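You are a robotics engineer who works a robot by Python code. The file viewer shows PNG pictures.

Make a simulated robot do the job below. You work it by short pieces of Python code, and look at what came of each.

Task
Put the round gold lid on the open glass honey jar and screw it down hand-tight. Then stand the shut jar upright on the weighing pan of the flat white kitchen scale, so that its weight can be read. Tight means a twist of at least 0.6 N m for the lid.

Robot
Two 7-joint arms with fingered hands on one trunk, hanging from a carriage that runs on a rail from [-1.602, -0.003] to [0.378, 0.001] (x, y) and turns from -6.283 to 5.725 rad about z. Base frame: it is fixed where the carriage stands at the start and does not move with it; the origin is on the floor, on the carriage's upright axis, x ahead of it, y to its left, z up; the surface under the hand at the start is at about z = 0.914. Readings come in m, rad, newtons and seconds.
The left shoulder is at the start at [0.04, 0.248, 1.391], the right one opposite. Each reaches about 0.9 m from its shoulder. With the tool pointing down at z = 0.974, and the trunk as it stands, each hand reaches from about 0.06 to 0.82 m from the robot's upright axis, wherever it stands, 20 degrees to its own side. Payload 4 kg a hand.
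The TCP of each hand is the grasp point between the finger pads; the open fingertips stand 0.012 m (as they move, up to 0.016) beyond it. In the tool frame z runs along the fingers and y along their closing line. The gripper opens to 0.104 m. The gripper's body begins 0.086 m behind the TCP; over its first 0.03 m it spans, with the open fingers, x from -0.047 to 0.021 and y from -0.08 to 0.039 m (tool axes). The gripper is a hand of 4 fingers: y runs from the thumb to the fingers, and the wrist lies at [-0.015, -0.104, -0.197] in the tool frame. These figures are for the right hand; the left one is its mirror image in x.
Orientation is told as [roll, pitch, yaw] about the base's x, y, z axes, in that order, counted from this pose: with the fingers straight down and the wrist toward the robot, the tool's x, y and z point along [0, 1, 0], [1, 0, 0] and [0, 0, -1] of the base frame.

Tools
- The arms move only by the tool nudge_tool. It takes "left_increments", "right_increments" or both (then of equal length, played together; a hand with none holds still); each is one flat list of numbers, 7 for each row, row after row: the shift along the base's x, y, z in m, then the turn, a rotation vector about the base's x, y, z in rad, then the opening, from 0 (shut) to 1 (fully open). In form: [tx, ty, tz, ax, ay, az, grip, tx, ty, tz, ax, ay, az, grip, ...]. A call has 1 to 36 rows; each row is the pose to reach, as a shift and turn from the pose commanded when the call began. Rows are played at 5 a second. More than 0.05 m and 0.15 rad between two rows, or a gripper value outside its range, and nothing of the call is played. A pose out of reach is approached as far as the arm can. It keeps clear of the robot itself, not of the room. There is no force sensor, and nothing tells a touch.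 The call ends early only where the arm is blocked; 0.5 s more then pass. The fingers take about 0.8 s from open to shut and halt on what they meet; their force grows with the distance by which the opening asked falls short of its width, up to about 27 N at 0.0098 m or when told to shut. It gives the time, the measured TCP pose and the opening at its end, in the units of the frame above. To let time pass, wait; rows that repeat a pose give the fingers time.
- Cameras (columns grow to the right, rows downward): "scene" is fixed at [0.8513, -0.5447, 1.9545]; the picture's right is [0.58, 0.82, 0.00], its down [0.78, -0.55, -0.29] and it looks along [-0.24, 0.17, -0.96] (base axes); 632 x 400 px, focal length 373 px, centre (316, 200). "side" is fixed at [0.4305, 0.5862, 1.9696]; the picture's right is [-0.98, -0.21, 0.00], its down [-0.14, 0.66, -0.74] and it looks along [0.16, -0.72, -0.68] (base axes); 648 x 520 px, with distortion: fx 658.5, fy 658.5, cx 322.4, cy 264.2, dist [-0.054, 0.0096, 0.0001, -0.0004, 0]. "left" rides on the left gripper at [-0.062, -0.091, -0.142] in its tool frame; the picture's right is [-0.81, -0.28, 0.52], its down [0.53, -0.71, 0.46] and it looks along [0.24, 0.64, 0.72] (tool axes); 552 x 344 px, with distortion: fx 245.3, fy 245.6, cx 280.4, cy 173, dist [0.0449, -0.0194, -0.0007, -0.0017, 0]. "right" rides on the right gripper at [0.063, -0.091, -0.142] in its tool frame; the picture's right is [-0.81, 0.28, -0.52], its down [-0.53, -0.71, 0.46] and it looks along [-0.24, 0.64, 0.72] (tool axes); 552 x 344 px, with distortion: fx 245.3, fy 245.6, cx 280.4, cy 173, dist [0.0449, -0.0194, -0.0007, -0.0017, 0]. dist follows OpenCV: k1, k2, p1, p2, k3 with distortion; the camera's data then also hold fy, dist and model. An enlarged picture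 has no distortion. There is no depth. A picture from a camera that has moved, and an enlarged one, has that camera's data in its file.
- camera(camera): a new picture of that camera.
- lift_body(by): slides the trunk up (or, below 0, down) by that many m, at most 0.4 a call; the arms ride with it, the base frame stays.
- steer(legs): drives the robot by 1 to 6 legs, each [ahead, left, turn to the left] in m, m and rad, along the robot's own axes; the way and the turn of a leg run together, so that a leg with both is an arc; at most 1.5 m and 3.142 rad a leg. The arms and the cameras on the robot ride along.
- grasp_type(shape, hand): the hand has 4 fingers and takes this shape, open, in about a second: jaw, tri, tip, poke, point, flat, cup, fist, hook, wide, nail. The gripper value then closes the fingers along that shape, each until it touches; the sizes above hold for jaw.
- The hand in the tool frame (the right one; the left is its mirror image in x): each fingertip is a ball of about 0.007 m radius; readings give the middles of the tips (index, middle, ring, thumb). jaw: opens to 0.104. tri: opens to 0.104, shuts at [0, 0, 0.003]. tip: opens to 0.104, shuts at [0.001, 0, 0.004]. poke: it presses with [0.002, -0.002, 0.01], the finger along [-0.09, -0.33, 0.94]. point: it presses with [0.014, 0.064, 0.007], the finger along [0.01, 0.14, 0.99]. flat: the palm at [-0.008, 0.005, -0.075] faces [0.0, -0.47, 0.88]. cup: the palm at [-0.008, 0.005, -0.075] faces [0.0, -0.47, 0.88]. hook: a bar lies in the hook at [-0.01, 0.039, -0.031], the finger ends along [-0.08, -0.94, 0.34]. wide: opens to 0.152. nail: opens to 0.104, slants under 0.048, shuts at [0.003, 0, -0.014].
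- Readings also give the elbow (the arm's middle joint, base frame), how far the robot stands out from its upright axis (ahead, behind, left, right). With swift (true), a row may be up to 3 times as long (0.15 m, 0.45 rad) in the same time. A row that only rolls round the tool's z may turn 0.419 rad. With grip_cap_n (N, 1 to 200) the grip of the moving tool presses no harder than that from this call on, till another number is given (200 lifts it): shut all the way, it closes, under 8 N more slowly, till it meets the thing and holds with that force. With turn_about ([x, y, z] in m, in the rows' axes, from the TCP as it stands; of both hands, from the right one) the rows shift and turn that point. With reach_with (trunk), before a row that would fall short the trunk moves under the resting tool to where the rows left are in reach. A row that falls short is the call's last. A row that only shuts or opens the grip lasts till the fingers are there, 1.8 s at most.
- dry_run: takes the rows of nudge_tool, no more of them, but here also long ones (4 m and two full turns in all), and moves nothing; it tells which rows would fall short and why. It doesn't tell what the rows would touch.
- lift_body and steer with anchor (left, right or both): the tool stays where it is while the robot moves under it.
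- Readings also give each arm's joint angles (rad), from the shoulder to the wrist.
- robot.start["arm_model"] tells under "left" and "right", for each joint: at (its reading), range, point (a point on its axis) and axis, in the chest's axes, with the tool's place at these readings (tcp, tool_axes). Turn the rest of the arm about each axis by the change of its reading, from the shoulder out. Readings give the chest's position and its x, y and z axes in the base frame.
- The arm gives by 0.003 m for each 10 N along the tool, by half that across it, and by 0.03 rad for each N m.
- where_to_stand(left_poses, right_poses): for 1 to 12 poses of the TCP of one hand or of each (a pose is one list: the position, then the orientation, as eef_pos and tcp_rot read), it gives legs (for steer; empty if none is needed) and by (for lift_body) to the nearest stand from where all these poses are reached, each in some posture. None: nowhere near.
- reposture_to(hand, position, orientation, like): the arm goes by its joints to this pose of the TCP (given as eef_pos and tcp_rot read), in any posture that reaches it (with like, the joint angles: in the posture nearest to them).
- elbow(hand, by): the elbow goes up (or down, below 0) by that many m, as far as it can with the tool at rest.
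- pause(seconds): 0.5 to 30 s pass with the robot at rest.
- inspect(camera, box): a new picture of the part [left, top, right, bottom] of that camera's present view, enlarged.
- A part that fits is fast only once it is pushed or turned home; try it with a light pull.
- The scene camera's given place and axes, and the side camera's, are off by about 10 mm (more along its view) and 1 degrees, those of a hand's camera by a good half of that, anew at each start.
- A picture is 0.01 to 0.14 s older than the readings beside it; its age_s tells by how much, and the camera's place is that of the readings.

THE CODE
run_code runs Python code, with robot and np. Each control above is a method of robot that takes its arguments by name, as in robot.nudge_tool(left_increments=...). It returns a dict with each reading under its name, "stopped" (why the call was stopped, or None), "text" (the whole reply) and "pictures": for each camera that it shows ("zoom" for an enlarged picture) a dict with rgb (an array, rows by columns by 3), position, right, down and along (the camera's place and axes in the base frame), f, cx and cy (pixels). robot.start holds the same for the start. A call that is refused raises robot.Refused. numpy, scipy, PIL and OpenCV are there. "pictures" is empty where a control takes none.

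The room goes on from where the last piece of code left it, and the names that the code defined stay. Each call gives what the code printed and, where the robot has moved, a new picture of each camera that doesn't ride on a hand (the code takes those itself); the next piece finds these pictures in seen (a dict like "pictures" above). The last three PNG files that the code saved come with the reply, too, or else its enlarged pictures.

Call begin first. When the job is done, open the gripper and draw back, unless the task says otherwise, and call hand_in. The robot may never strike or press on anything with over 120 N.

Request:
begin()

```text
The code runs in /workdir/runs/start0.
clock: 0.0
left_eef_pos: [0.4593, 0.0119, 1.1781]
left_tcp_rot: [0.001, 0.0, -0.001]
left_width: 0.1035
left_shape: jaw
left_fingertips: [[-0.0065, 0.0575, 0.0028], [0.0109, 0.0588, 0.0032], [0.0283, 0.0601, 0.0004], [-0.0001, -0.0589, 0.0019]]
left_joint angles: [0.435, -0.099, -0.634, 2.119, -0.225, -1.995, 0.518]
left_elbow: [0.1937, 0.2007, 1.1092]
right_eef_pos: [0.3812, -0.5377, 1.1934]
right_tcp_rot: [0.002, 0.0, 0.0]
right_width: 0.1037
right_shape: jaw
right_fingertips: [[0.0059, 0.0581, 0.0033], [-0.0108, 0.059, 0.0038], [-0.0275, 0.0595, -0.0006], [0.0, -0.059, 0.0021]]
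right_joint angles: [-0.374, 0.831, 0.885, 2.117, 1.131, -1.548, -0.061]
right_elbow: [-0.0145, -0.5026, 1.1955]
trunk travel left (down, up): [-0.513, 0.25]
robot x, y, heading: [-0.0001, 0.0034, -0.004]
stands out: [0.536, 0.094, 0.31, 0.603]
chest position: [-0.0, -0.0004, 1.3904]
chest axes: [[1.0, 0.0, 0.0], [0.0, 1.0, 0.0], [0.0, 0.0, 1.0]]
at 0 s; pictures: scene, side
```

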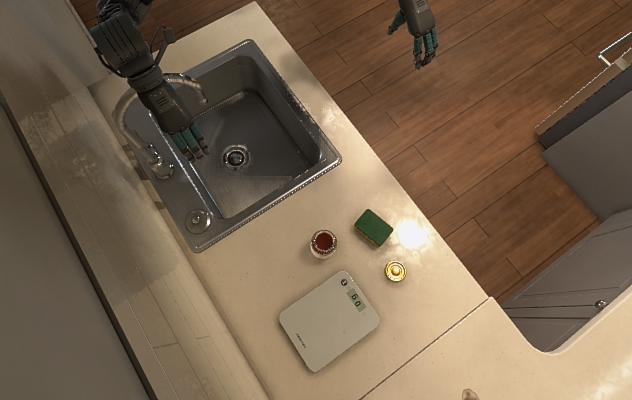

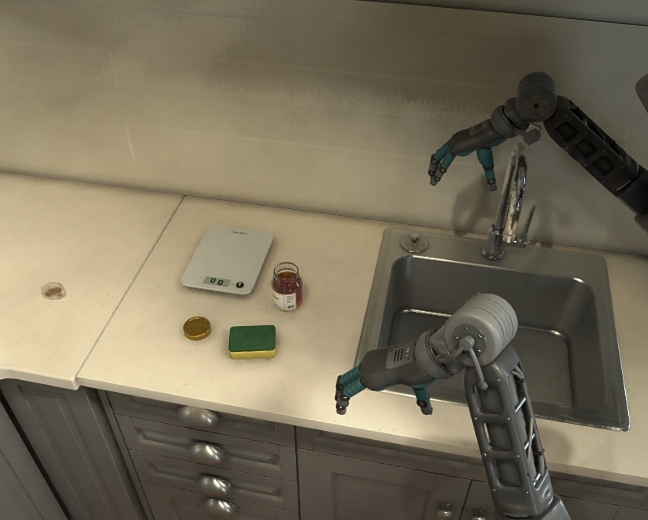

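```python
import numpy as np, cv2, json
from PIL import Image
print({k:v for k,v in robot.start.items() if k not in ('pictures','text')})
P=robot.start['pictures']
for k,p in P.items():
    print(k,{a:b for a,b in p.items() if a!='rgb'})
z1=robot.inspect(camera='scene',box=[270,190,430,310])
z2=robot.inspect(camera='side',box=[165,210,335,370])
for z in (z1,z2):
    print({a:b for a,b in z['pictures']['zoom'].items() if a!='rgb'}, z['pictures']['zoom']['rgb'].shape)
```

```text
{'stopped': None, 'clock': 0.0, 'left_eef_pos': [0.4593, 0.0119, 1.1781], 'left_tcp_rot': [0.001, 0.0, -0.001], 'left_width': 0.1035, 'left_shape': 'jaw', 'left_fingertips': [[-0.0065, 0.0575, 0.0028], [0.0109, 0.0588, 0.0032], [0.0283, 0.0601, 0.0004], [-0.0001, -0.0589, 0.0019]], 'left_joint angles': [0.435, -0.099, -0.634, 2.119, -0.225, -1.995, 0.518], 'left_elbow': [0.1937, 0.2007, 1.1092], 'right_eef_pos': [0.3812, -0.5377, 1.1934], 'right_tcp_rot': [0.002, 0.0, 0.0], 'right_width': 0.1037, 'right_shape': 'jaw', 'right_fingertips': [[0.0059, 0.0581, 0.0033], [-0.0108, 0.059, 0.0038], [-0.0275, 0.0595, -0.0006], [0.0, -0.059, 0.0021]], 'right_joint angles': [-0.374, 0.831, 0.885, 2.117, 1.131, -1.548, -0.061], 'right_elbow': [-0.0145, -0.5026, 1.1955], 'trunk travel left (down, up)': [-0.513, 0.25], 'robot x, y, heading': [-0.0001, 0.0034, -0.004], 'stands out': [0.536, 0.094, 0.31, 0.603], 'chest position': [-0.0, -0.0004, 1.3904], 'chest axes': [[1.0, 0.0, 0.0], [0.0, 1.0, 0.0], [0.0, 0.0, 1.0]], 'arm_model': {'left': {'at': [0.43406, -0.10018, -0.6339, 2.11866, -0.2248, -1.99491, 0.51766], 'range': [[-1.15192, 2.96706], [-0.40143, 2.56563], [-2.56563, 2.56563], [0.03491, 2.51327], [-2.86234, 2.86234], [-2.00713, 2.00713], [-3.00197, 3.00197]], 'point': [[0.04, 0.1765, 0.0], [0.04, 0.2483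, 0.0], [0.0807, 0.2385, -0.0879], [0.1975, 0.1977, -0.2808], [0.2631, 0.1349, -0.2076], [0.3551, 0.0271, -0.0152], [0.3882, 0.0271, -0.0591]], 'axis': [[0.0, -1.0, 0.0], [0.9073, 0.0, 0.4205], [-0.4184, 0.1, 0.9027], [-0.5712, -0.8017, -0.176], [-0.3849, 0.451, -0.8053], [-0.3952, -0.869, -0.2978], [-0.6018, 0.0, 0.7986]], 'slides': [False, False, False, False, False, False, False], 'tcp': [0.4595, 0.0121, -0.2124], 'tool_axes': [[0.0, 1.0, -0.0001], [1.0, 0.0, 0.0], [0.0, -0.0001, -1.0]]}, 'right': {'at': [-0.37385, 0.83113, 0.88401, 2.11743, 1.13028, -1.54898, -0.06109], 'range': [[-1.15192, 2.96706], [-0.40143, 2.56563], [-2.56563, 2.56563], [0.03491, 2.51327], [-2.86234, 2.86234], [-2.00713, 2.00713], [-3.00197, 3.00197]], 'point': [[0.04, -0.1765, 0.0], [0.04, -0.2483, 0.0], [0.016, -0.3202, -0.0611], [-0.0153, -0.504, -0.1944], [0.0822, -0.5386, -0.1405], [0.2759, -0.5533, -0.0012], [0.309, -0.5532, -0.0452]], 'axis': [[0.0, -1.0, 0.0], [-0.9309, 0.0, 0.3652], [-0.2462, -0.7387, -0.6275], [-0.5489, -0.4274, 0.7184], [0.8104, -0.0613, 0.5827], [-0.0486, -0.9981, -0.0374], [0.6015, 0.0007, -0.7989]], 'slides': [False, False, False, False, False, False, False], 'tcp': [0.3802, -0.5381, -0.1985], 'tool_axes': [[-0.0001, 1.0, 0.0007], [1.0, 0.0001, -0.0004], [-0.0004, 0.0007, -1.0]]}}}
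scene {'position': array([ 0.8513, -0.5447,  1.9545]), 'right': array([0.5752, 0.818 , 0.    ]), 'down': array([ 0.7817, -0.5497, -0.2945]), 'along': array([-0.2409,  0.1694, -0.9556]), 'f': 373.1, 'cx': 316.0, 'cy': 200.0, 'age_s': 0.111}
right {'position': array([ 0.2896, -0.475 ,  1.3336]), 'right': array([ 0.2762, -0.811 ,  0.5157]), 'down': array([-0.713 , -0.5328, -0.456 ]), 'along': array([ 0.6445, -0.2418, -0.7254]), 'f': 245.3, 'cx': 280.4, 'cy': 173.0, 'fy': 245.6, 'dist': array([ 0.0449, -0.0194, -0.0007, -0.0017,  0.    ]), 'model': 'radial', 'age_s': 0.028}
left {'position': array([ 0.3686, -0.0499,  1.3196]), 'right': array([-0.2744, -0.8104, -0.5176]), 'down': array([-0.7134,  0.5325, -0.4555]), 'along': array([ 0.6449,  0.2442, -0.7243]), 'f': 245.3, 'cx': 280.4, 'cy': 173.0, 'fy': 245.6, 'dist': array([ 0.0449, -0.0194, -0.0007, -0.0017,  0.    ]), 'model': 'radial', 'age_s': 0.045}
side {'position': array([0.4305, 0.5862, 1.9696]), 'right': array([-0.9771, -0.213 ,  0.    ]), 'down': array([-0.1439,  0.6602, -0.7372]), 'along': array([ 0.157 , -0.7203, -0.6757]), 'f': 658.5, 'cx': 322.4, 'cy': 264.2, 'fy': 658.5, 'dist': array([-0.054 ,  0.0096,  0.0001, -0.0004,  0.    ]), 'model': 'radial', 'age_s': 0.094}
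{'position': array([ 0.8513, -0.5447,  1.9545]), 'right': array([0.5752, 0.818 , 0.    ]), 'down': array([ 0.7817, -0.5497, -0.2945]), 'along': array([-0.2409,  0.1694, -0.9556]), 'f': 1243.8, 'cx': 202.7, 'cy': 33.3, 'age_s': 0.111} (400, 632, 3)
{'position': array([0.4305, 0.5862, 1.9696]), 'right': array([-0.9771, -0.213 ,  0.    ]), 'down': array([-0.1439,  0.6602, -0.7372]), 'along': array([ 0.157 , -0.7203, -0.6757]), 'f': 2130.1, 'cx': 559.1, 'cy': 175.9, 'age_s': 0.094} (520, 648, 3)
at 0 s; pictures: 002_zoom.png, 003_zoom.png
```

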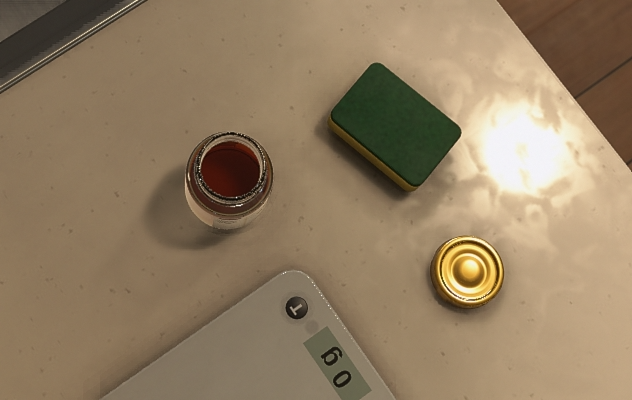

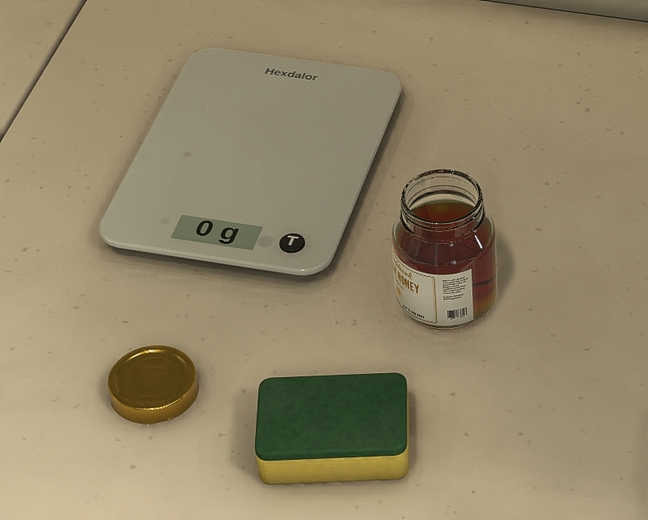

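```python
from scipy.spatial.transform import Rotation as Rot
def ray(p,u,v):
    fx=p['f']; fy=p.get('fy',fx)
    if 'dist' in p:
        K=np.array([[fx,0,p['cx']],[0,fy,p['cy']],[0,0,1]])
        xy=cv2.undistortPoints(np.array([[[u,v]]],float),K,np.array(p['dist']))[0,0]
    else:
        xy=np.array([(u-p['cx'])/fx,(v-p['cy'])/fy])
    d=xy[0]*np.array(p['right'])+xy[1]*np.array(p['down'])+np.array(p['along'])
    return np.array(p['position']),d/np.linalg.norm(d)
def atz(p,u,v,z):
    o,d=ray(p,u,v); return o+d*(z-o[2])/d[2]
def tri(*rs):
    A=np.zeros((3,3));b=np.zeros(3)
    for o,d in rs:
        M=np.eye(3)-np.outer(d,d);A+=M;b+=M@o
    x=np.linalg.solve(A,b)
    return x,[round(float(np.linalg.norm(np.cross(x-o,d))),4) for o,d in rs]
def proj(p,X):
    X=np.atleast_2d(X)-np.array(p['position'])
    c=np.stack([X@np.array(p['right']),X@np.array(p['down']),X@np.array(p['along'])],1)
    fx=p['f']; fy=p.get('fy',fx)
    K=np.array([[fx,0,p['cx']],[0,fy,p['cy']],[0,0,1]])
    uv,_=cv2.projectPoints(c.astype(float),np.zeros(3),np.zeros(3),K,np.array(p.get('dist',np.zeros(5)),float))
    return uv[:,0]
np.set_printoptions(precision=4,suppress=True,linewidth=160)
A=z1['pictures']['zoom'];B=z2['pictures']['zoom']
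print('jar mouth',tri(ray(A,231,166),ray(B,442,197)))
print('lid top',tri(ray(A,469,269),ray(B,152,375)))
print('T button',tri(ray(A,297,307),ray(B,292,242)))
print('sponge c',tri(ray(A,376,63),ray(B,407,456)), tri(ray(A,462,131),ray(B,256,458)))
for uv in [(100,243),(325,272),(402,75),(193,47)]:
    print(atz(B,*uv,0.93))
for uv in [(344,268),(381,321),(313,373),(277,316)]:
    print(atz(P['scene'],*uv,0.93))
print('jar w',np.linalg.norm(atz(B,392,270,.95)-atz(B,497,270,.95)))
print('mouth w',np.linalg.norm(atz(B,401,197,1.0)-atz(B,483,197,1.0)))
print('lid w',np.linalg.norm(atz(B,108,380,.93)-atz(B,198,380,.93)), np.linalg.norm(atz(A,434,269,.93)-atz(A,504,269,.93)))
```

```text
jar mouth (array([ 0.7199, -0.4162,  0.9984]), [0.0091, 0.0091])
lid top (array([ 0.8909, -0.2936,  0.9122]), [0.0089, 0.0089])
T button (array([ 0.8348, -0.4291,  0.9194]), [0.0098, 0.0098])
sponge c (array([ 0.7055, -0.2531,  0.9241]), [0.0067, 0.0067]) (array([ 0.7964, -0.2297,  0.9259]), [0.0083, 0.0083])
[ 0.9705 -0.386   0.93  ]
[ 0.8087 -0.392   0.93  ]
[ 0.8132 -0.6077  0.93  ]
[ 0.9801 -0.6059  0.93  ]
[ 0.7952 -0.4121  0.93  ]
[ 0.9613 -0.4144  0.93  ]
[ 0.961  -0.6311  0.93  ]
[ 0.7946 -0.6298  0.93  ]
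jar w 0.07096472718206058
mouth w 0.054651803309094825
lid w 0.05885650480949208 0.057007058418917664
at 0 s; pictures: none, as the robot has not moved
```

```python
S=P['scene'];D=P['side']
print('faucet base',tri(ray(S,163,172),ray(D,492,255)))
print('spout',tri(ray(S,203,101),ray(D,508,236)))
for z in (1.1,1.15,1.2,1.25): print(z, atz(S,140,88,z), atz(D,520,148,z))
print('right TCP proj',proj(S,robot.start['right_eef_pos']),proj(D,robot.start['right_eef_pos']))
print('left TCP proj',proj(S,robot.start['left_eef_pos']),proj(D,robot.start['left_eef_pos']))
def save(p,name,s=2):
    im=Image.fromarray(p['rgb'] if isinstance(p,dict) else p); im=im.resize((int(im.width*s),int(im.height*s)),Image.LANCZOS); im.save(name)
save(P['left'],'l.png');save(P['right'],'r.png')
z=robot.inspect(camera='side',box=[400,60,648,280]); save(z['pictures']['zoom'],'z.png',1.3)
```

```text
faucet base (array([ 0.2681, -0.6784,  0.9091]), [0.0151, 0.0151])
spout (array([ 0.2749, -0.4789,  1.1284]), [0.0083, 0.0083])
1.1 [ 0.1153 -0.5954  1.1   ] [ 0.2506 -0.8537  1.1   ]
1.15 [ 0.1584 -0.5924  1.15  ] [ 0.261  -0.7709  1.15  ]
1.2 [ 0.2015 -0.5895  1.2   ] [ 0.2713 -0.6881  1.2   ]
1.25 [ 0.2445 -0.5865  1.25  ] [ 0.2816 -0.6053  1.25  ]
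right TCP proj [[198.683  134.7622]] [[464.6567 183.7122]]
left TCP proj [[408.1357  46.1576]] [[387.2752 402.1298]]
at 0 s; pictures: l.png, r.png, z.png
```

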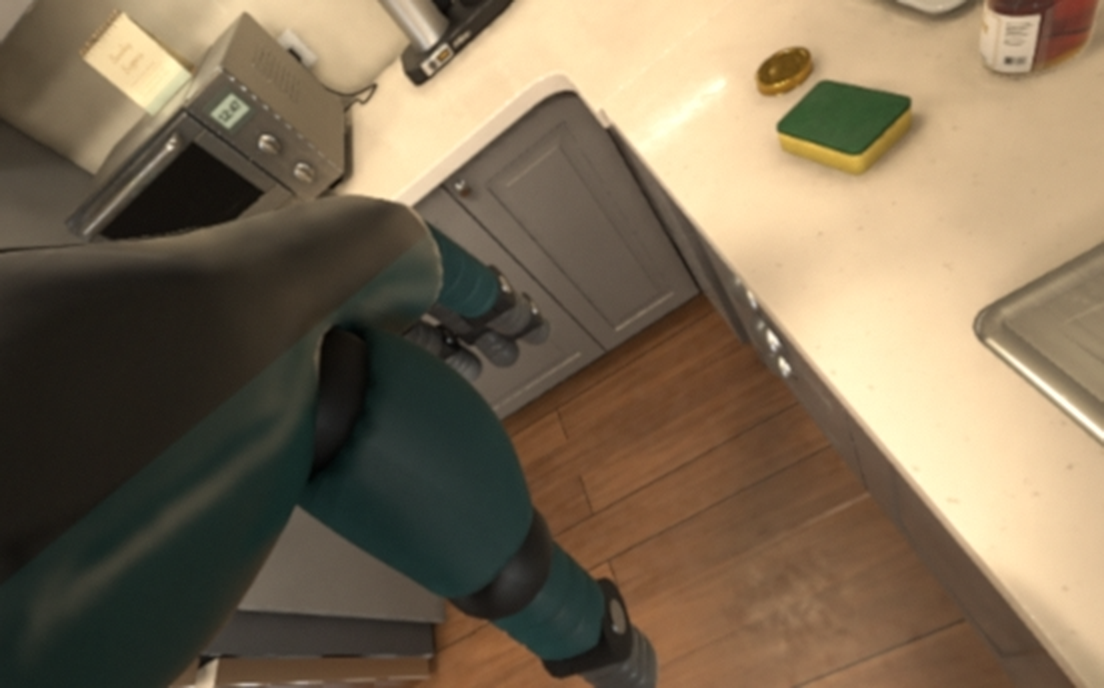

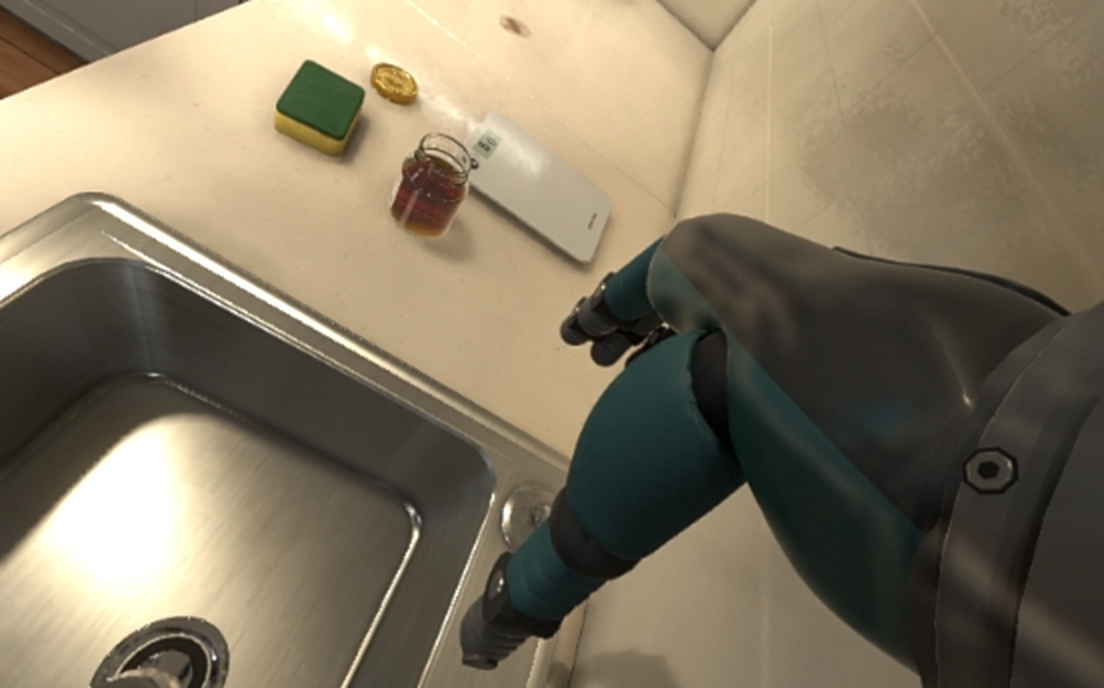

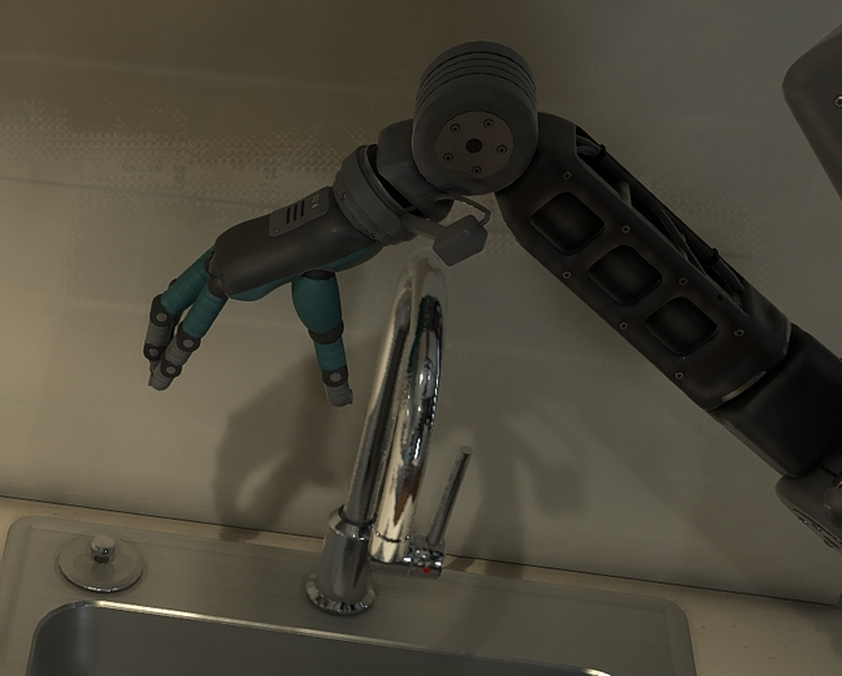

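```python
R0=np.array([[0,1,0],[1,0,0],[0,0,-1.]]).T
def rpy2R(r): return Rot.from_euler('xyz',r).as_matrix()@R0
def R2rpy(R): return Rot.from_matrix(R@R0.T).as_euler('xyz')
def Rz(a): return Rot.from_rotvec([0,0,a]).as_matrix()
def Ry(a): return Rot.from_rotvec([0,a,0]).as_matrix()
def Rx(a): return Rot.from_rotvec([a,0,0]).as_matrix()
ST={'last':robot.start}
def upd(r):
    ST['last']=r
    if r.get('stopped'): print('STOPPED:',r['stopped'])
    return r
def pose(h,r=None):
    r=r or ST['last']; return np.array(r[h+'_eef_pos']),rpy2R(r[h+'_tcp_rot'])
def show(r=None,hs=('left','right')):
    r=r or ST['last']
    for h in hs:
        print(h,'pos',r[h+'_eef_pos'],'rot',r[h+'_tcp_rot'],'w',r[h+'_width'],'elbow',r[h+'_elbow'],'q',r[h+'_joint angles'])
    print('clock',r['clock'],'robot',r['robot x, y, heading'],'chest',r['chest position'])
r=upd(robot.lift_body(by=0.15)); show(); print(r['text'])
rows=[]
for i in range(1,9): rows+=[0.06*i/8,0.30*i/8,0,0,0,0,1]
d=robot.dry_run(right_increments=rows); print(d['text'])
```

```text
left pos [0.4602, 0.012, 1.3276] rot [0.001, 0.0, -0.001] w 0.1035 elbow [0.1951, 0.1994, 1.2574] q [0.435, -0.099, -0.634, 2.119, -0.223, -1.997, 0.518]
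right pos [0.3807, -0.5377, 1.3424] rot [0.002, 0.0, 0.0] w 0.1037 elbow [-0.0165, -0.5057, 1.3469] q [-0.372, 0.833, 0.883, 2.117, 1.129, -1.55, -0.059]
clock 2.4 robot [-0.0001, 0.0034, -0.004] chest [-0.0003, -0.0001, 1.5415]
clock: 2.4
left_eef_pos: [0.4602, 0.012, 1.3276]
left_tcp_rot: [0.001, 0.0, -0.001]
left_width: 0.1035
left_shape: jaw
left_fingertips: [[-0.0065, 0.0575, 0.0028], [0.0109, 0.0588, 0.0032], [0.0283, 0.0601, 0.0004], [-0.0001, -0.0589, 0.0019]]
left_joint angles: [0.435, -0.099, -0.634, 2.119, -0.223, -1.997, 0.518]
left_elbow: [0.1951, 0.1994, 1.2574]
right_eef_pos: [0.3807, -0.5377, 1.3424]
right_tcp_rot: [0.002, 0.0, 0.0]
right_width: 0.1037
right_shape: jaw
right_fingertips: [[0.0059, 0.0581, 0.0033], [-0.0108, 0.059, 0.0038], [-0.0275, 0.0595, -0.0006], [0.0, -0.059, 0.0021]]
right_joint angles: [-0.372, 0.833, 0.883, 2.117, 1.129, -1.55, -0.059]
right_elbow: [-0.0165, -0.5057, 1.3469]
trunk travel left (down, up): [-0.663, 0.1]
robot x, y, heading: [-0.0001, 0.0034, -0.004]
stands out: [0.536, 0.094, 0.31, 0.603]
chest position: [-0.0003, -0.0001, 1.5415]
chest axes: [[1.0, 0.0, 0.0001], [0.0, 1.0, -0.0001], [-0.0001, 0.0001, 1.0]]
every row is in reach
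right fingertips at the last pose, as now bent (base frame): [[0.498, -0.232, 1.34], [0.499, -0.249, 1.339], [0.499, -0.266, 1.343], [0.381, -0.238, 1.341]]
at 2 s; pictures: scene, side
```

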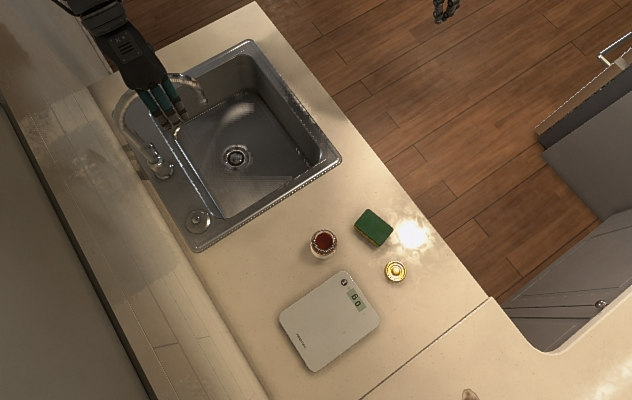

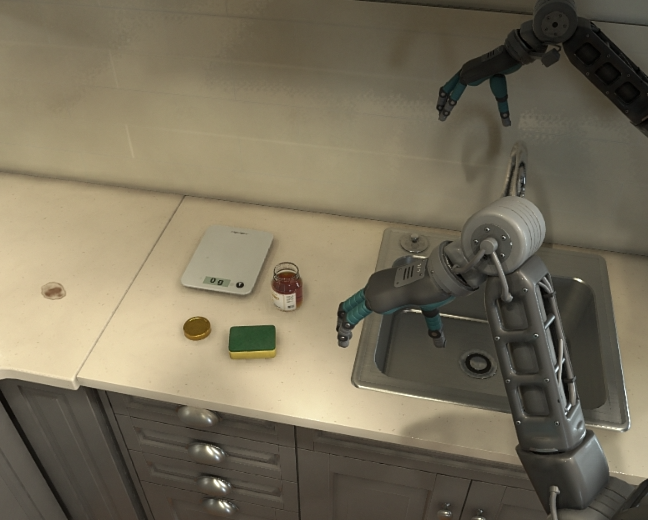

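```python
CMD={h:pose(h) for h in ('left','right')}
GR={'left':1.0,'right':1.0}
def sync(hs=('left','right')):
    for h in hs: CMD[h]=pose(h)
def interp(p0,Ra,p1,Rb,dp=0.03,da=0.12,n=None):
    rv=Rot.from_matrix(Rb@Ra.T).as_rotvec()
    n=n or max(1,int(np.ceil(max(np.linalg.norm(p1-p0)/dp,np.linalg.norm(rv)/da))))
    return [(p0+(p1-p0)*i/n,Rot.from_rotvec(rv*i/n).as_matrix()@Ra) for i in range(1,n+1)]
def mkrows(h,path,g=None):
    p0,Ra=CMD[h]; rows=[]
    for i,(p,R) in enumerate(path):
        gi=GR[h] if g is None else (g[i] if hasattr(g,'__len__') else g)
        rows+=[float(x) for x in list(p-p0)+list(Rot.from_matrix(R@Ra.T).as_rotvec())]+[float(gi)]
    return rows
def play(h,path,g=None,**kw):
    r=None
    for k in range(0,len(path),36):
        pp=path[k:k+36]; gg=g[k:k+36] if hasattr(g,'__len__') else g
        r=upd(robot.nudge_tool(**{h+'_increments':mkrows(h,pp,gg)},**kw))
        if gg is not None: GR[h]=gg[-1] if hasattr(gg,'__len__') else gg
        if r['stopped']:
            sync([h]); return r
        CMD[h]=(np.array(pp[-1][0]),np.array(pp[-1][1]))
    return r
def err(h):
    p,R=pose(h); return p-CMD[h][0], Rot.from_matrix(R@CMD[h][1].T).as_rotvec()
def move(h,p=None,R=None,g=None,dp=0.03,da=0.12,n=None,**kw):
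    p0,Ra=CMD[h]
    p=p0 if p is None else np.array(p,float); R=Ra if R is None else R
    r=play(h,interp(p0,Ra,p,R,dp,da,n),g,**kw)
    print(h,'->',r[h+'_eef_pos'],r[h+'_tcp_rot'],'w',r[h+'_width'],'err',*err(h))
    return r
def dry(h,path):
    d=robot.dry_run(**{h+'_increments':mkrows(h,path)}); return d['text']
def cam(c):
    r=robot.camera(camera=c); return r['pictures'][c]
def zoom(c,box):
    return robot.inspect(camera=c,box=[int(b) for b in box])['pictures']['zoom']
move('right',[0.44,-0.22,1.33],R0)
move('left',[0.46,0.16,1.33],R0)
show(); print(ST['last']['stands out'])
save(cam('left'),'l.png');save(cam('right'),'r.png')
```

```text
right -> [0.4402, -0.2187, 1.3289] [0.0, 0.0, -0.002] w 0.1037 err [ 0.0002  0.0013 -0.0011] [-0.     0.    -0.002]
left -> [0.4584, 0.1605, 1.3295] [-0.001, 0.0, -0.003] w 0.1035 err [-0.0016  0.0005 -0.0005] [-0.001  0.    -0.003]
left pos [0.4584, 0.1605, 1.3295] rot [-0.001, 0.0, -0.003] w 0.1035 elbow [0.1807, 0.3233, 1.2549] q [0.37, 0.262, -0.342, 2.334, 0.159, -1.977, 0.468]
right pos [0.4376, -0.2207, 1.328] rot [0.004, 0.0, 0.0] w 0.1037 elbow [0.159, -0.489, 1.3568] q [0.443, 0.878, -0.424, 2.424, 0.658, -1.719, 0.866]
clock 6.5 robot [-0.0001, 0.0034, -0.004] chest [-0.0007, 0.0013, 1.5422]
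[0.535, 0.094, 0.391, 0.569]
at 6 s; pictures: scene, side, l.png, r.png
```

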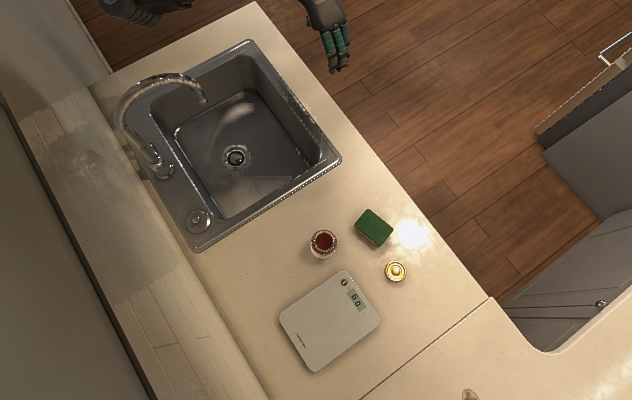

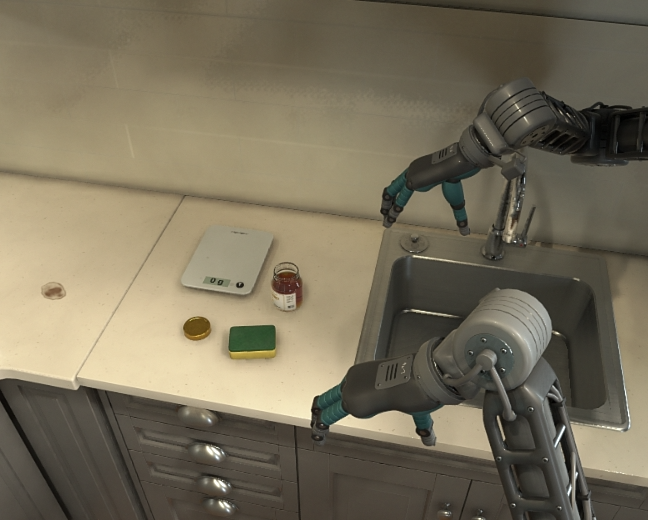

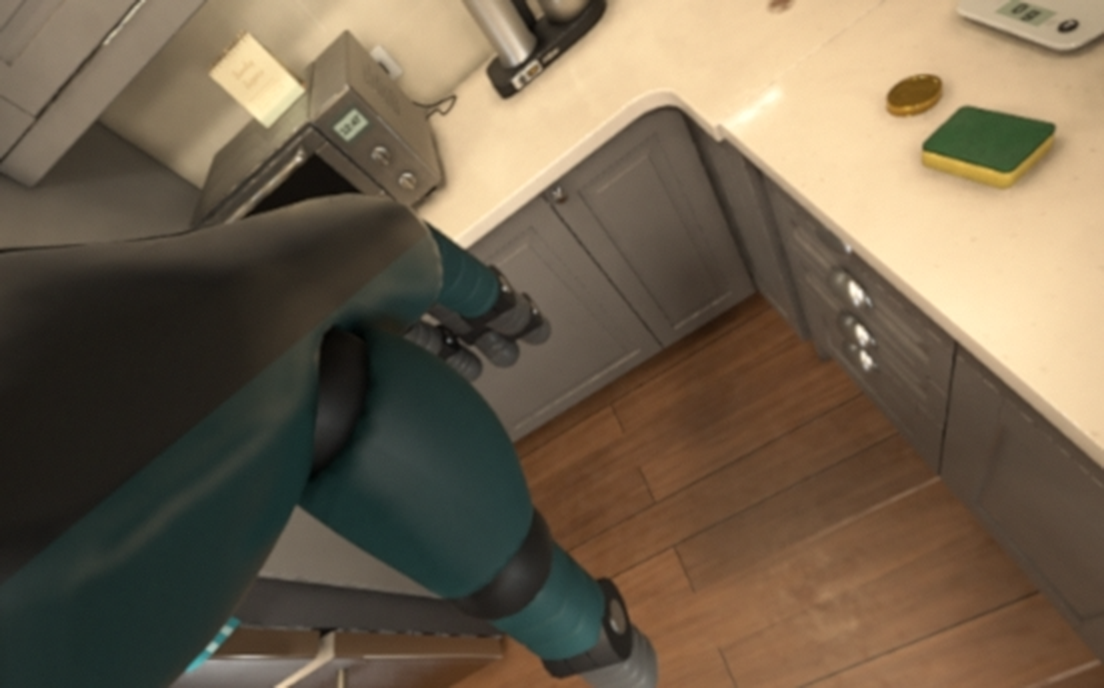

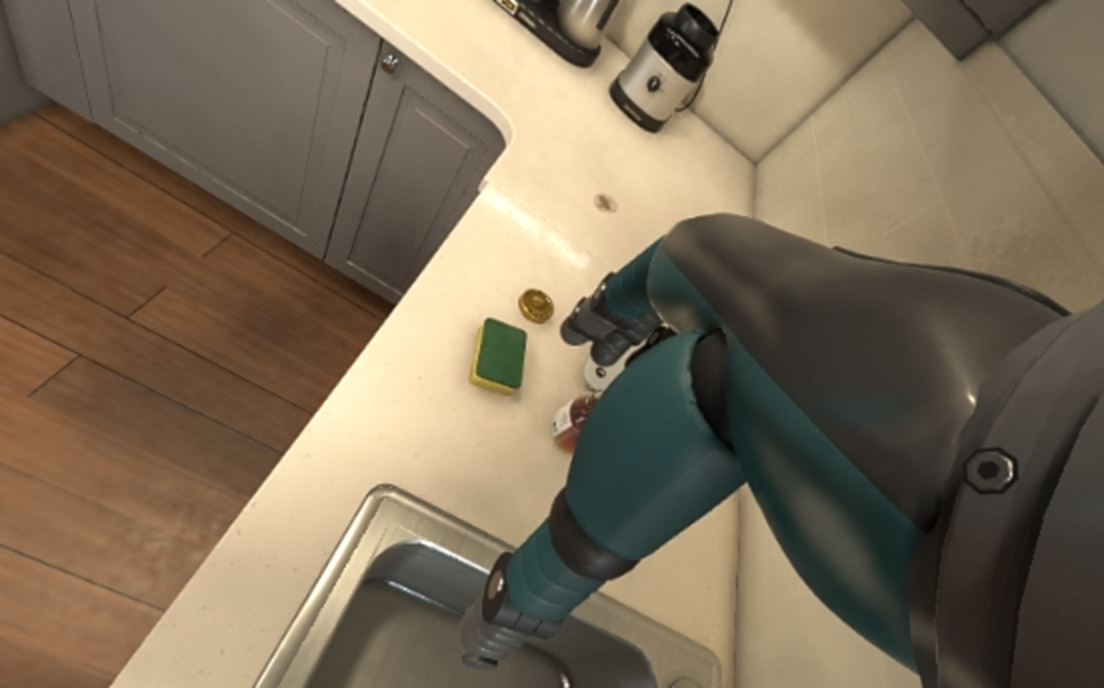

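```python
r=upd(robot.elbow(hand='right',by=-0.09)); show(); print(r['stands out'])
AM=robot.start['arm_model']
def fk(h,q,chest=None):
    m=AM[h]; R=np.eye(3); t=np.zeros(3); pts=[]
    for i in range(7):
        a=np.array(m['axis'][i]);a=a/np.linalg.norm(a);c=np.array(m['point'][i])
        pts.append(R@c+t)
        Ri=Rot.from_rotvec(a*(q[i]-m['at'][i])).as_matrix()
        t=t+R@(c-Ri@c); R=R@Ri
    p=R@np.array(m['tcp'])+t; Rt=R@np.array(m['tool_axes']).T
    pts=np.array(pts)
    if chest is not None:
        cp,cR=chest; p=cR@p+cp; Rt=cR@Rt; pts=pts@cR.T+cp
    return p,Rt,pts
def chest(r=None):
    r=r or ST['last']; return np.array(r['chest position']),np.array(r['chest axes']).T
for h in ('left','right'):
    p,Rt,pts=fk(h,r[h+'_joint angles'],chest()); print(p,R2rpy(Rt),pts[3],pts[5])
from scipy.optimize import least_squares
def ik(h,p,R,ch,q0,w=0.01):
    rg=np.array(AM[h]['range']); q0=np.clip(q0,rg[:,0]+1e-3,rg[:,1]-1e-3)
    def f(q):
        pp,RR,_=fk(h,q,ch)
        return np.r_[(pp-p)*10,Rot.from_matrix(RR@R.T).as_rotvec()*2,w*(q-q0)]
    s=least_squares(f,q0,bounds=(rg[:,0],rg[:,1]),max_nfev=60)
    e=f(s.x); return s.x,np.linalg.norm(e[:3])/10,np.linalg.norm(e[3:6])/2
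```

```text
left pos [0.4599, 0.1611, 1.3302] rot [0.001, 0.0, -0.001] w 0.1035 elbow [0.1816, 0.3224, 1.2558] q [0.375, 0.262, -0.344, 2.332, 0.157, -1.981, 0.469]
right pos [0.4376, -0.2207, 1.328] rot [0.004, 0.002, 0.0] w 0.1037 elbow [0.1507, -0.3865, 1.2672] q [0.279, 0.468, -0.195, 2.424, 0.375, -1.923, 0.504]
clock 7.9 robot [-0.0001, 0.0034, -0.004] chest [-0.0009, -0.0006, 1.5409]
[0.536, 0.094, 0.39, 0.46]
[0.4588 0.1601 1.3307] [ 0.0006 -0.0005  0.0013] [0.1818 0.3217 1.2574] [0.3543 0.1749 1.5279]
[ 0.4383 -0.2207  1.328 ] [-0.0005  0.0023 -0.0005] [ 0.1486 -0.3899  1.2682] [ 0.3344 -0.2356  1.5255]
at 8 s; pictures: scene, side
```

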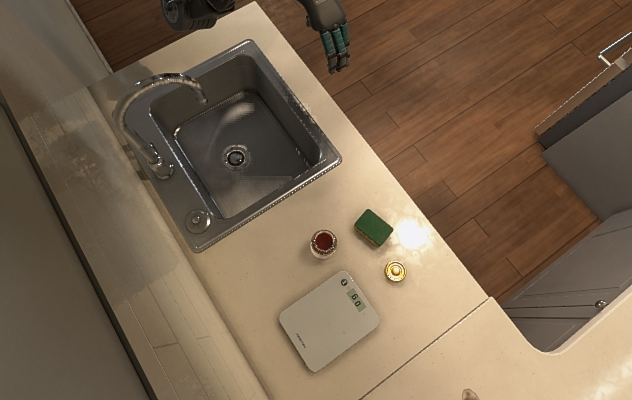

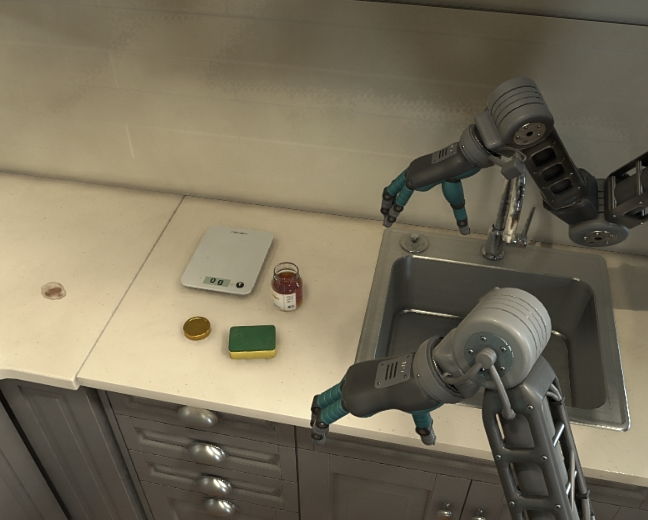

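```python
r=upd(robot.lift_body(by=0.095)); show()
r=upd(robot.steer(legs=[[0.37,0,0]])); show()
r=upd(robot.steer(legs=[[0,0,-1.0]])); show(); print(r['stands out'])
sync()
save(cam('left'),'l.png');save(cam('right'),'r.png')
```

```text
left pos [0.4597, 0.1608, 1.4244] rot [0.001, 0.0, -0.001] w 0.1035 elbow [0.1815, 0.3236, 1.3514] q [0.375, 0.267, -0.346, 2.33, 0.161, -1.977, 0.473]
right pos [0.4393, -0.2207, 1.4228] rot [0.002, 0.002, 0.0] w 0.1037 elbow [0.1494, -0.3884, 1.3666] q [0.276, 0.457, -0.192, 2.424, 0.367, -1.925, 0.496]
clock 9.6 robot [-0.0001, 0.0034, -0.004] chest [0.0001, -0.0005, 1.6363]
left pos [0.8302, 0.1597, 1.4254] rot [0.0, 0.002, -0.006] w 0.1035 elbow [0.5521, 0.3223, 1.3522] q [0.375, 0.265, -0.346, 2.332, 0.162, -1.979, 0.473]
right pos [0.8089, -0.2207, 1.4219] rot [0.002, 0.0, -0.003] w 0.1037 elbow [0.5161, -0.3874, 1.3627] q [0.276, 0.457, -0.192, 2.424, 0.367, -1.923, 0.496]
clock 12.1 robot [0.3675, 0.0003, -0.006] chest [0.3697, 0.0006, 1.6362]
left pos [0.7571, -0.2933, 1.4258] rot [0.0, -0.001, -0.984] w 0.1035 elbow [0.736, 0.027, 1.3527] q [0.375, 0.265, -0.346, 2.332, 0.162, -1.979, 0.473]
right pos [0.4282, -0.4872, 1.4235] rot [0.001, 0.001, -0.986] w 0.1037 elbow [0.129, -0.334, 1.3609] q [0.274, 0.457, -0.192, 2.426, 0.367, -1.923, 0.496]
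clock 15.1 robot [0.3707, -0.0011, -0.986] chest [0.3698, 0.0006, 1.6362]
[0.536, 0.094, 0.392, 0.457]
at 15 s; pictures: scene, side, l.png, r.png
```

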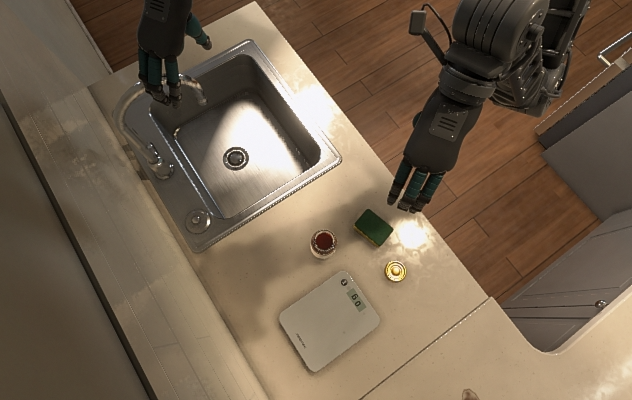

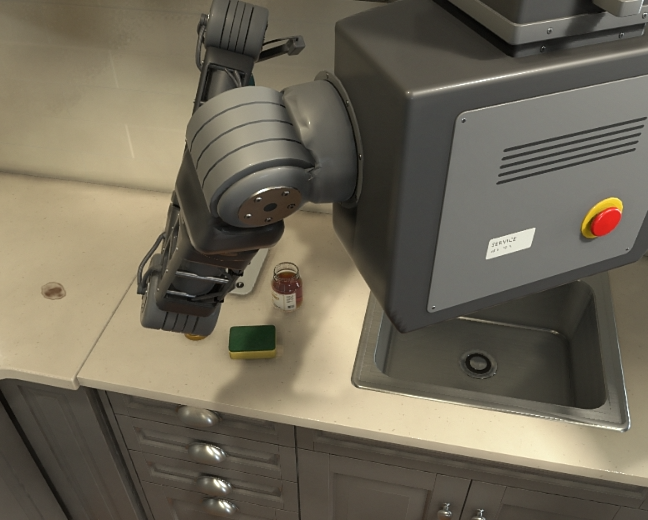

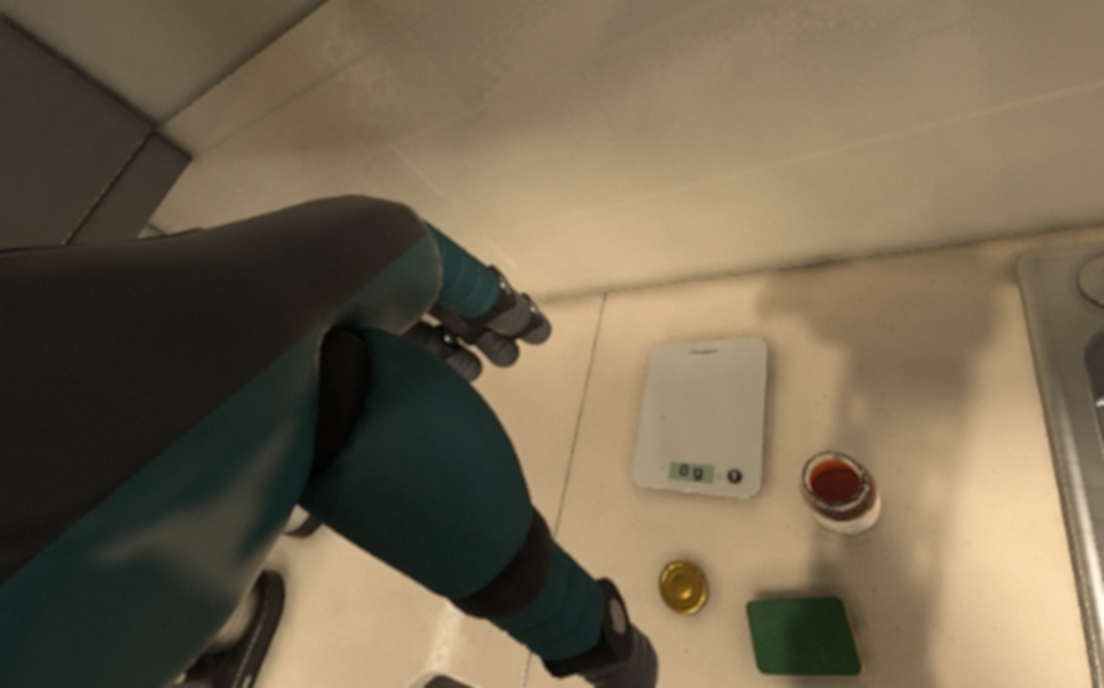

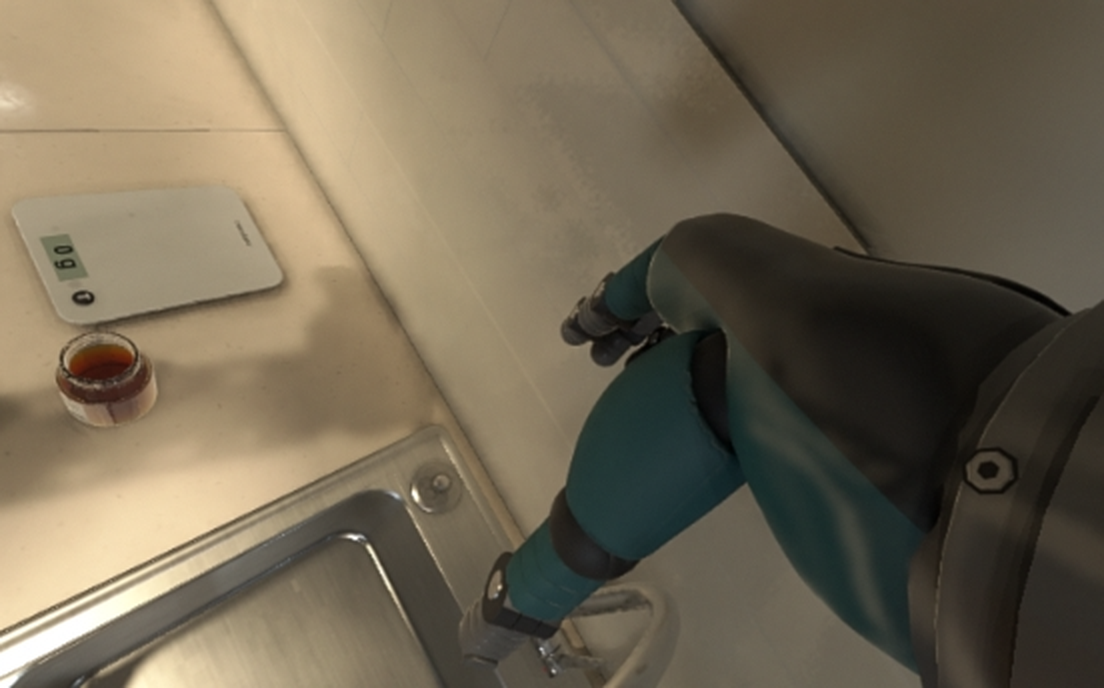

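```python
VIEWS=[]
def view(c,X,half=0.14,name=None):
    # enlarged view centred on world points X
    p=cam(c); X=np.atleast_2d(X)
    pts=np.concatenate([X+np.array([a,b,0])*half for a in (-1,1) for b in (-1,1)])
    uv=proj(p,pts); H,W=p['rgb'].shape[:2]
    box=[max(0,uv[:,0].min()),max(0,uv[:,1].min()),min(W,uv[:,0].max()),min(H,uv[:,1].max())]
    z=zoom(c,box); z=dict(z); z['cam']=c; z['full']=p
    if c in ('left','right'): z['tcp']=pose(c)
    VIEWS.append(z)
    if name: save(z,name)
    return z
view('left',[0.81,-0.42,0.93],0.15,'a.png')
view('right',[0.81,-0.45,0.93],0.13,'b.png')
move('right',[0.54,-0.40,1.40],Rz(-0.6)@R0); show()
r=upd(robot.lift_body(by=-0.2)); show(); sync()
```

```text
right -> [0.5428, -0.4005, 1.4003] [-0.003, 0.001, -0.598] w 0.1038 err [ 0.0028 -0.0005  0.0003] [-0.0019  0.0025  0.002 ]
left pos [0.757, -0.2934, 1.4258] rot [0.0, -0.001, -0.984] w 0.1035 elbow [0.736, 0.027, 1.3527] q [0.375, 0.265, -0.346, 2.332, 0.162, -1.979, 0.473]
right pos [0.5428, -0.4005, 1.4003] rot [-0.003, 0.001, -0.598] w 0.1038 elbow [0.194, -0.3351, 1.3549] q [0.389, 0.316, -0.545, 2.334, 0.342, -1.827, 0.412]
clock 16.7 robot [0.3707, -0.001, -0.988] chest [0.3697, 0.0006, 1.6362]
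left pos [0.7573, -0.2942, 1.2261] rot [0.0, 0.0, -0.987] w 0.1035 elbow [0.7407, 0.0282, 1.1553] q [0.372, 0.265, -0.346, 2.332, 0.161, -1.976, 0.473]
right pos [0.5417, -0.3991, 1.203] rot [-0.002, 0.001, -0.598] w 0.1038 elbow [0.1906, -0.3315, 1.1551] q [0.382, 0.314, -0.541, 2.335, 0.34, -1.827, 0.408]
clock 19.7 robot [0.3707, -0.001, -0.988] chest [0.3698, 0.0023, 1.4388]
at 20 s; pictures: scene, side, a.png, b.png
```

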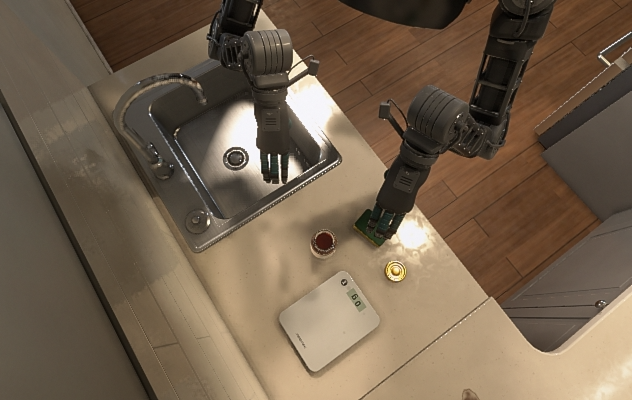

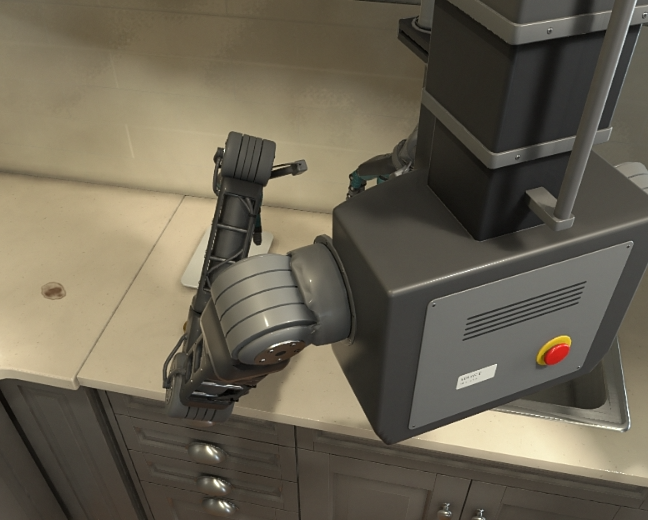

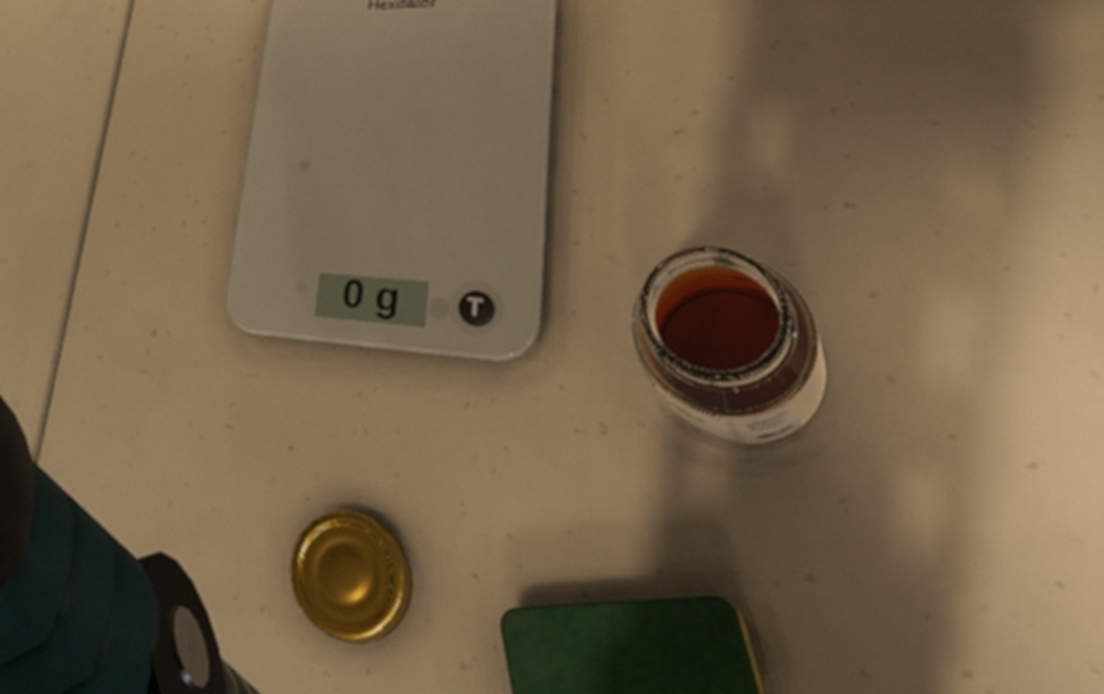

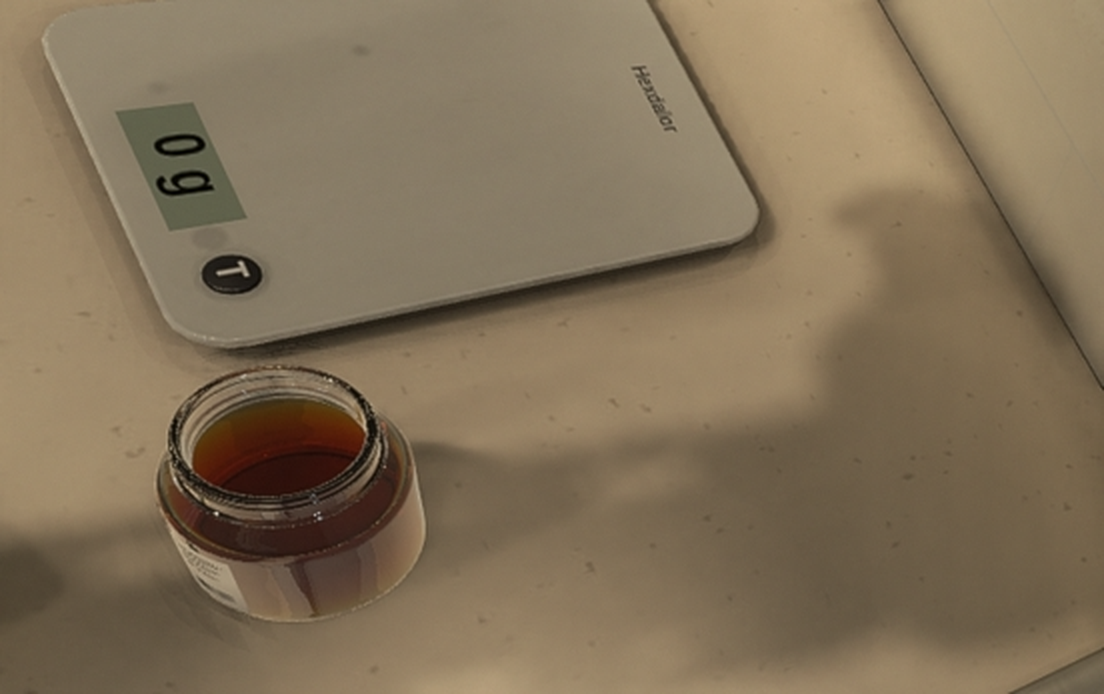

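```python
view('left',[0.81,-0.42,0.93],0.14,'a.png')
view('right',[0.81,-0.40,0.93],0.14,'b.png')
move('left',[0.92,-0.33,1.13],Rz(-0.9)@R0); show(hs=['left'])
view('left',[0.81,-0.42,0.93],0.12,'c.png')
```

```text
left -> [0.9188, -0.33, 1.1276] [0.001, 0.004, -0.901] w 0.1035 err [-0.0012  0.     -0.0024] [ 0.0038  0.0017 -0.001 ]
left pos [0.9188, -0.33, 1.1276] rot [0.001, 0.004, -0.901] w 0.1035 elbow [0.7637, 0.055, 1.1644] q [0.351, 0.365, -0.159, 1.874, 0.248, -1.532, 0.321]
clock 21.6 robot [0.3707, -0.001, -0.988] chest [0.3698, 0.0023, 1.4387]
at 22 s; pictures: scene, side, a.png, b.png, c.png
```

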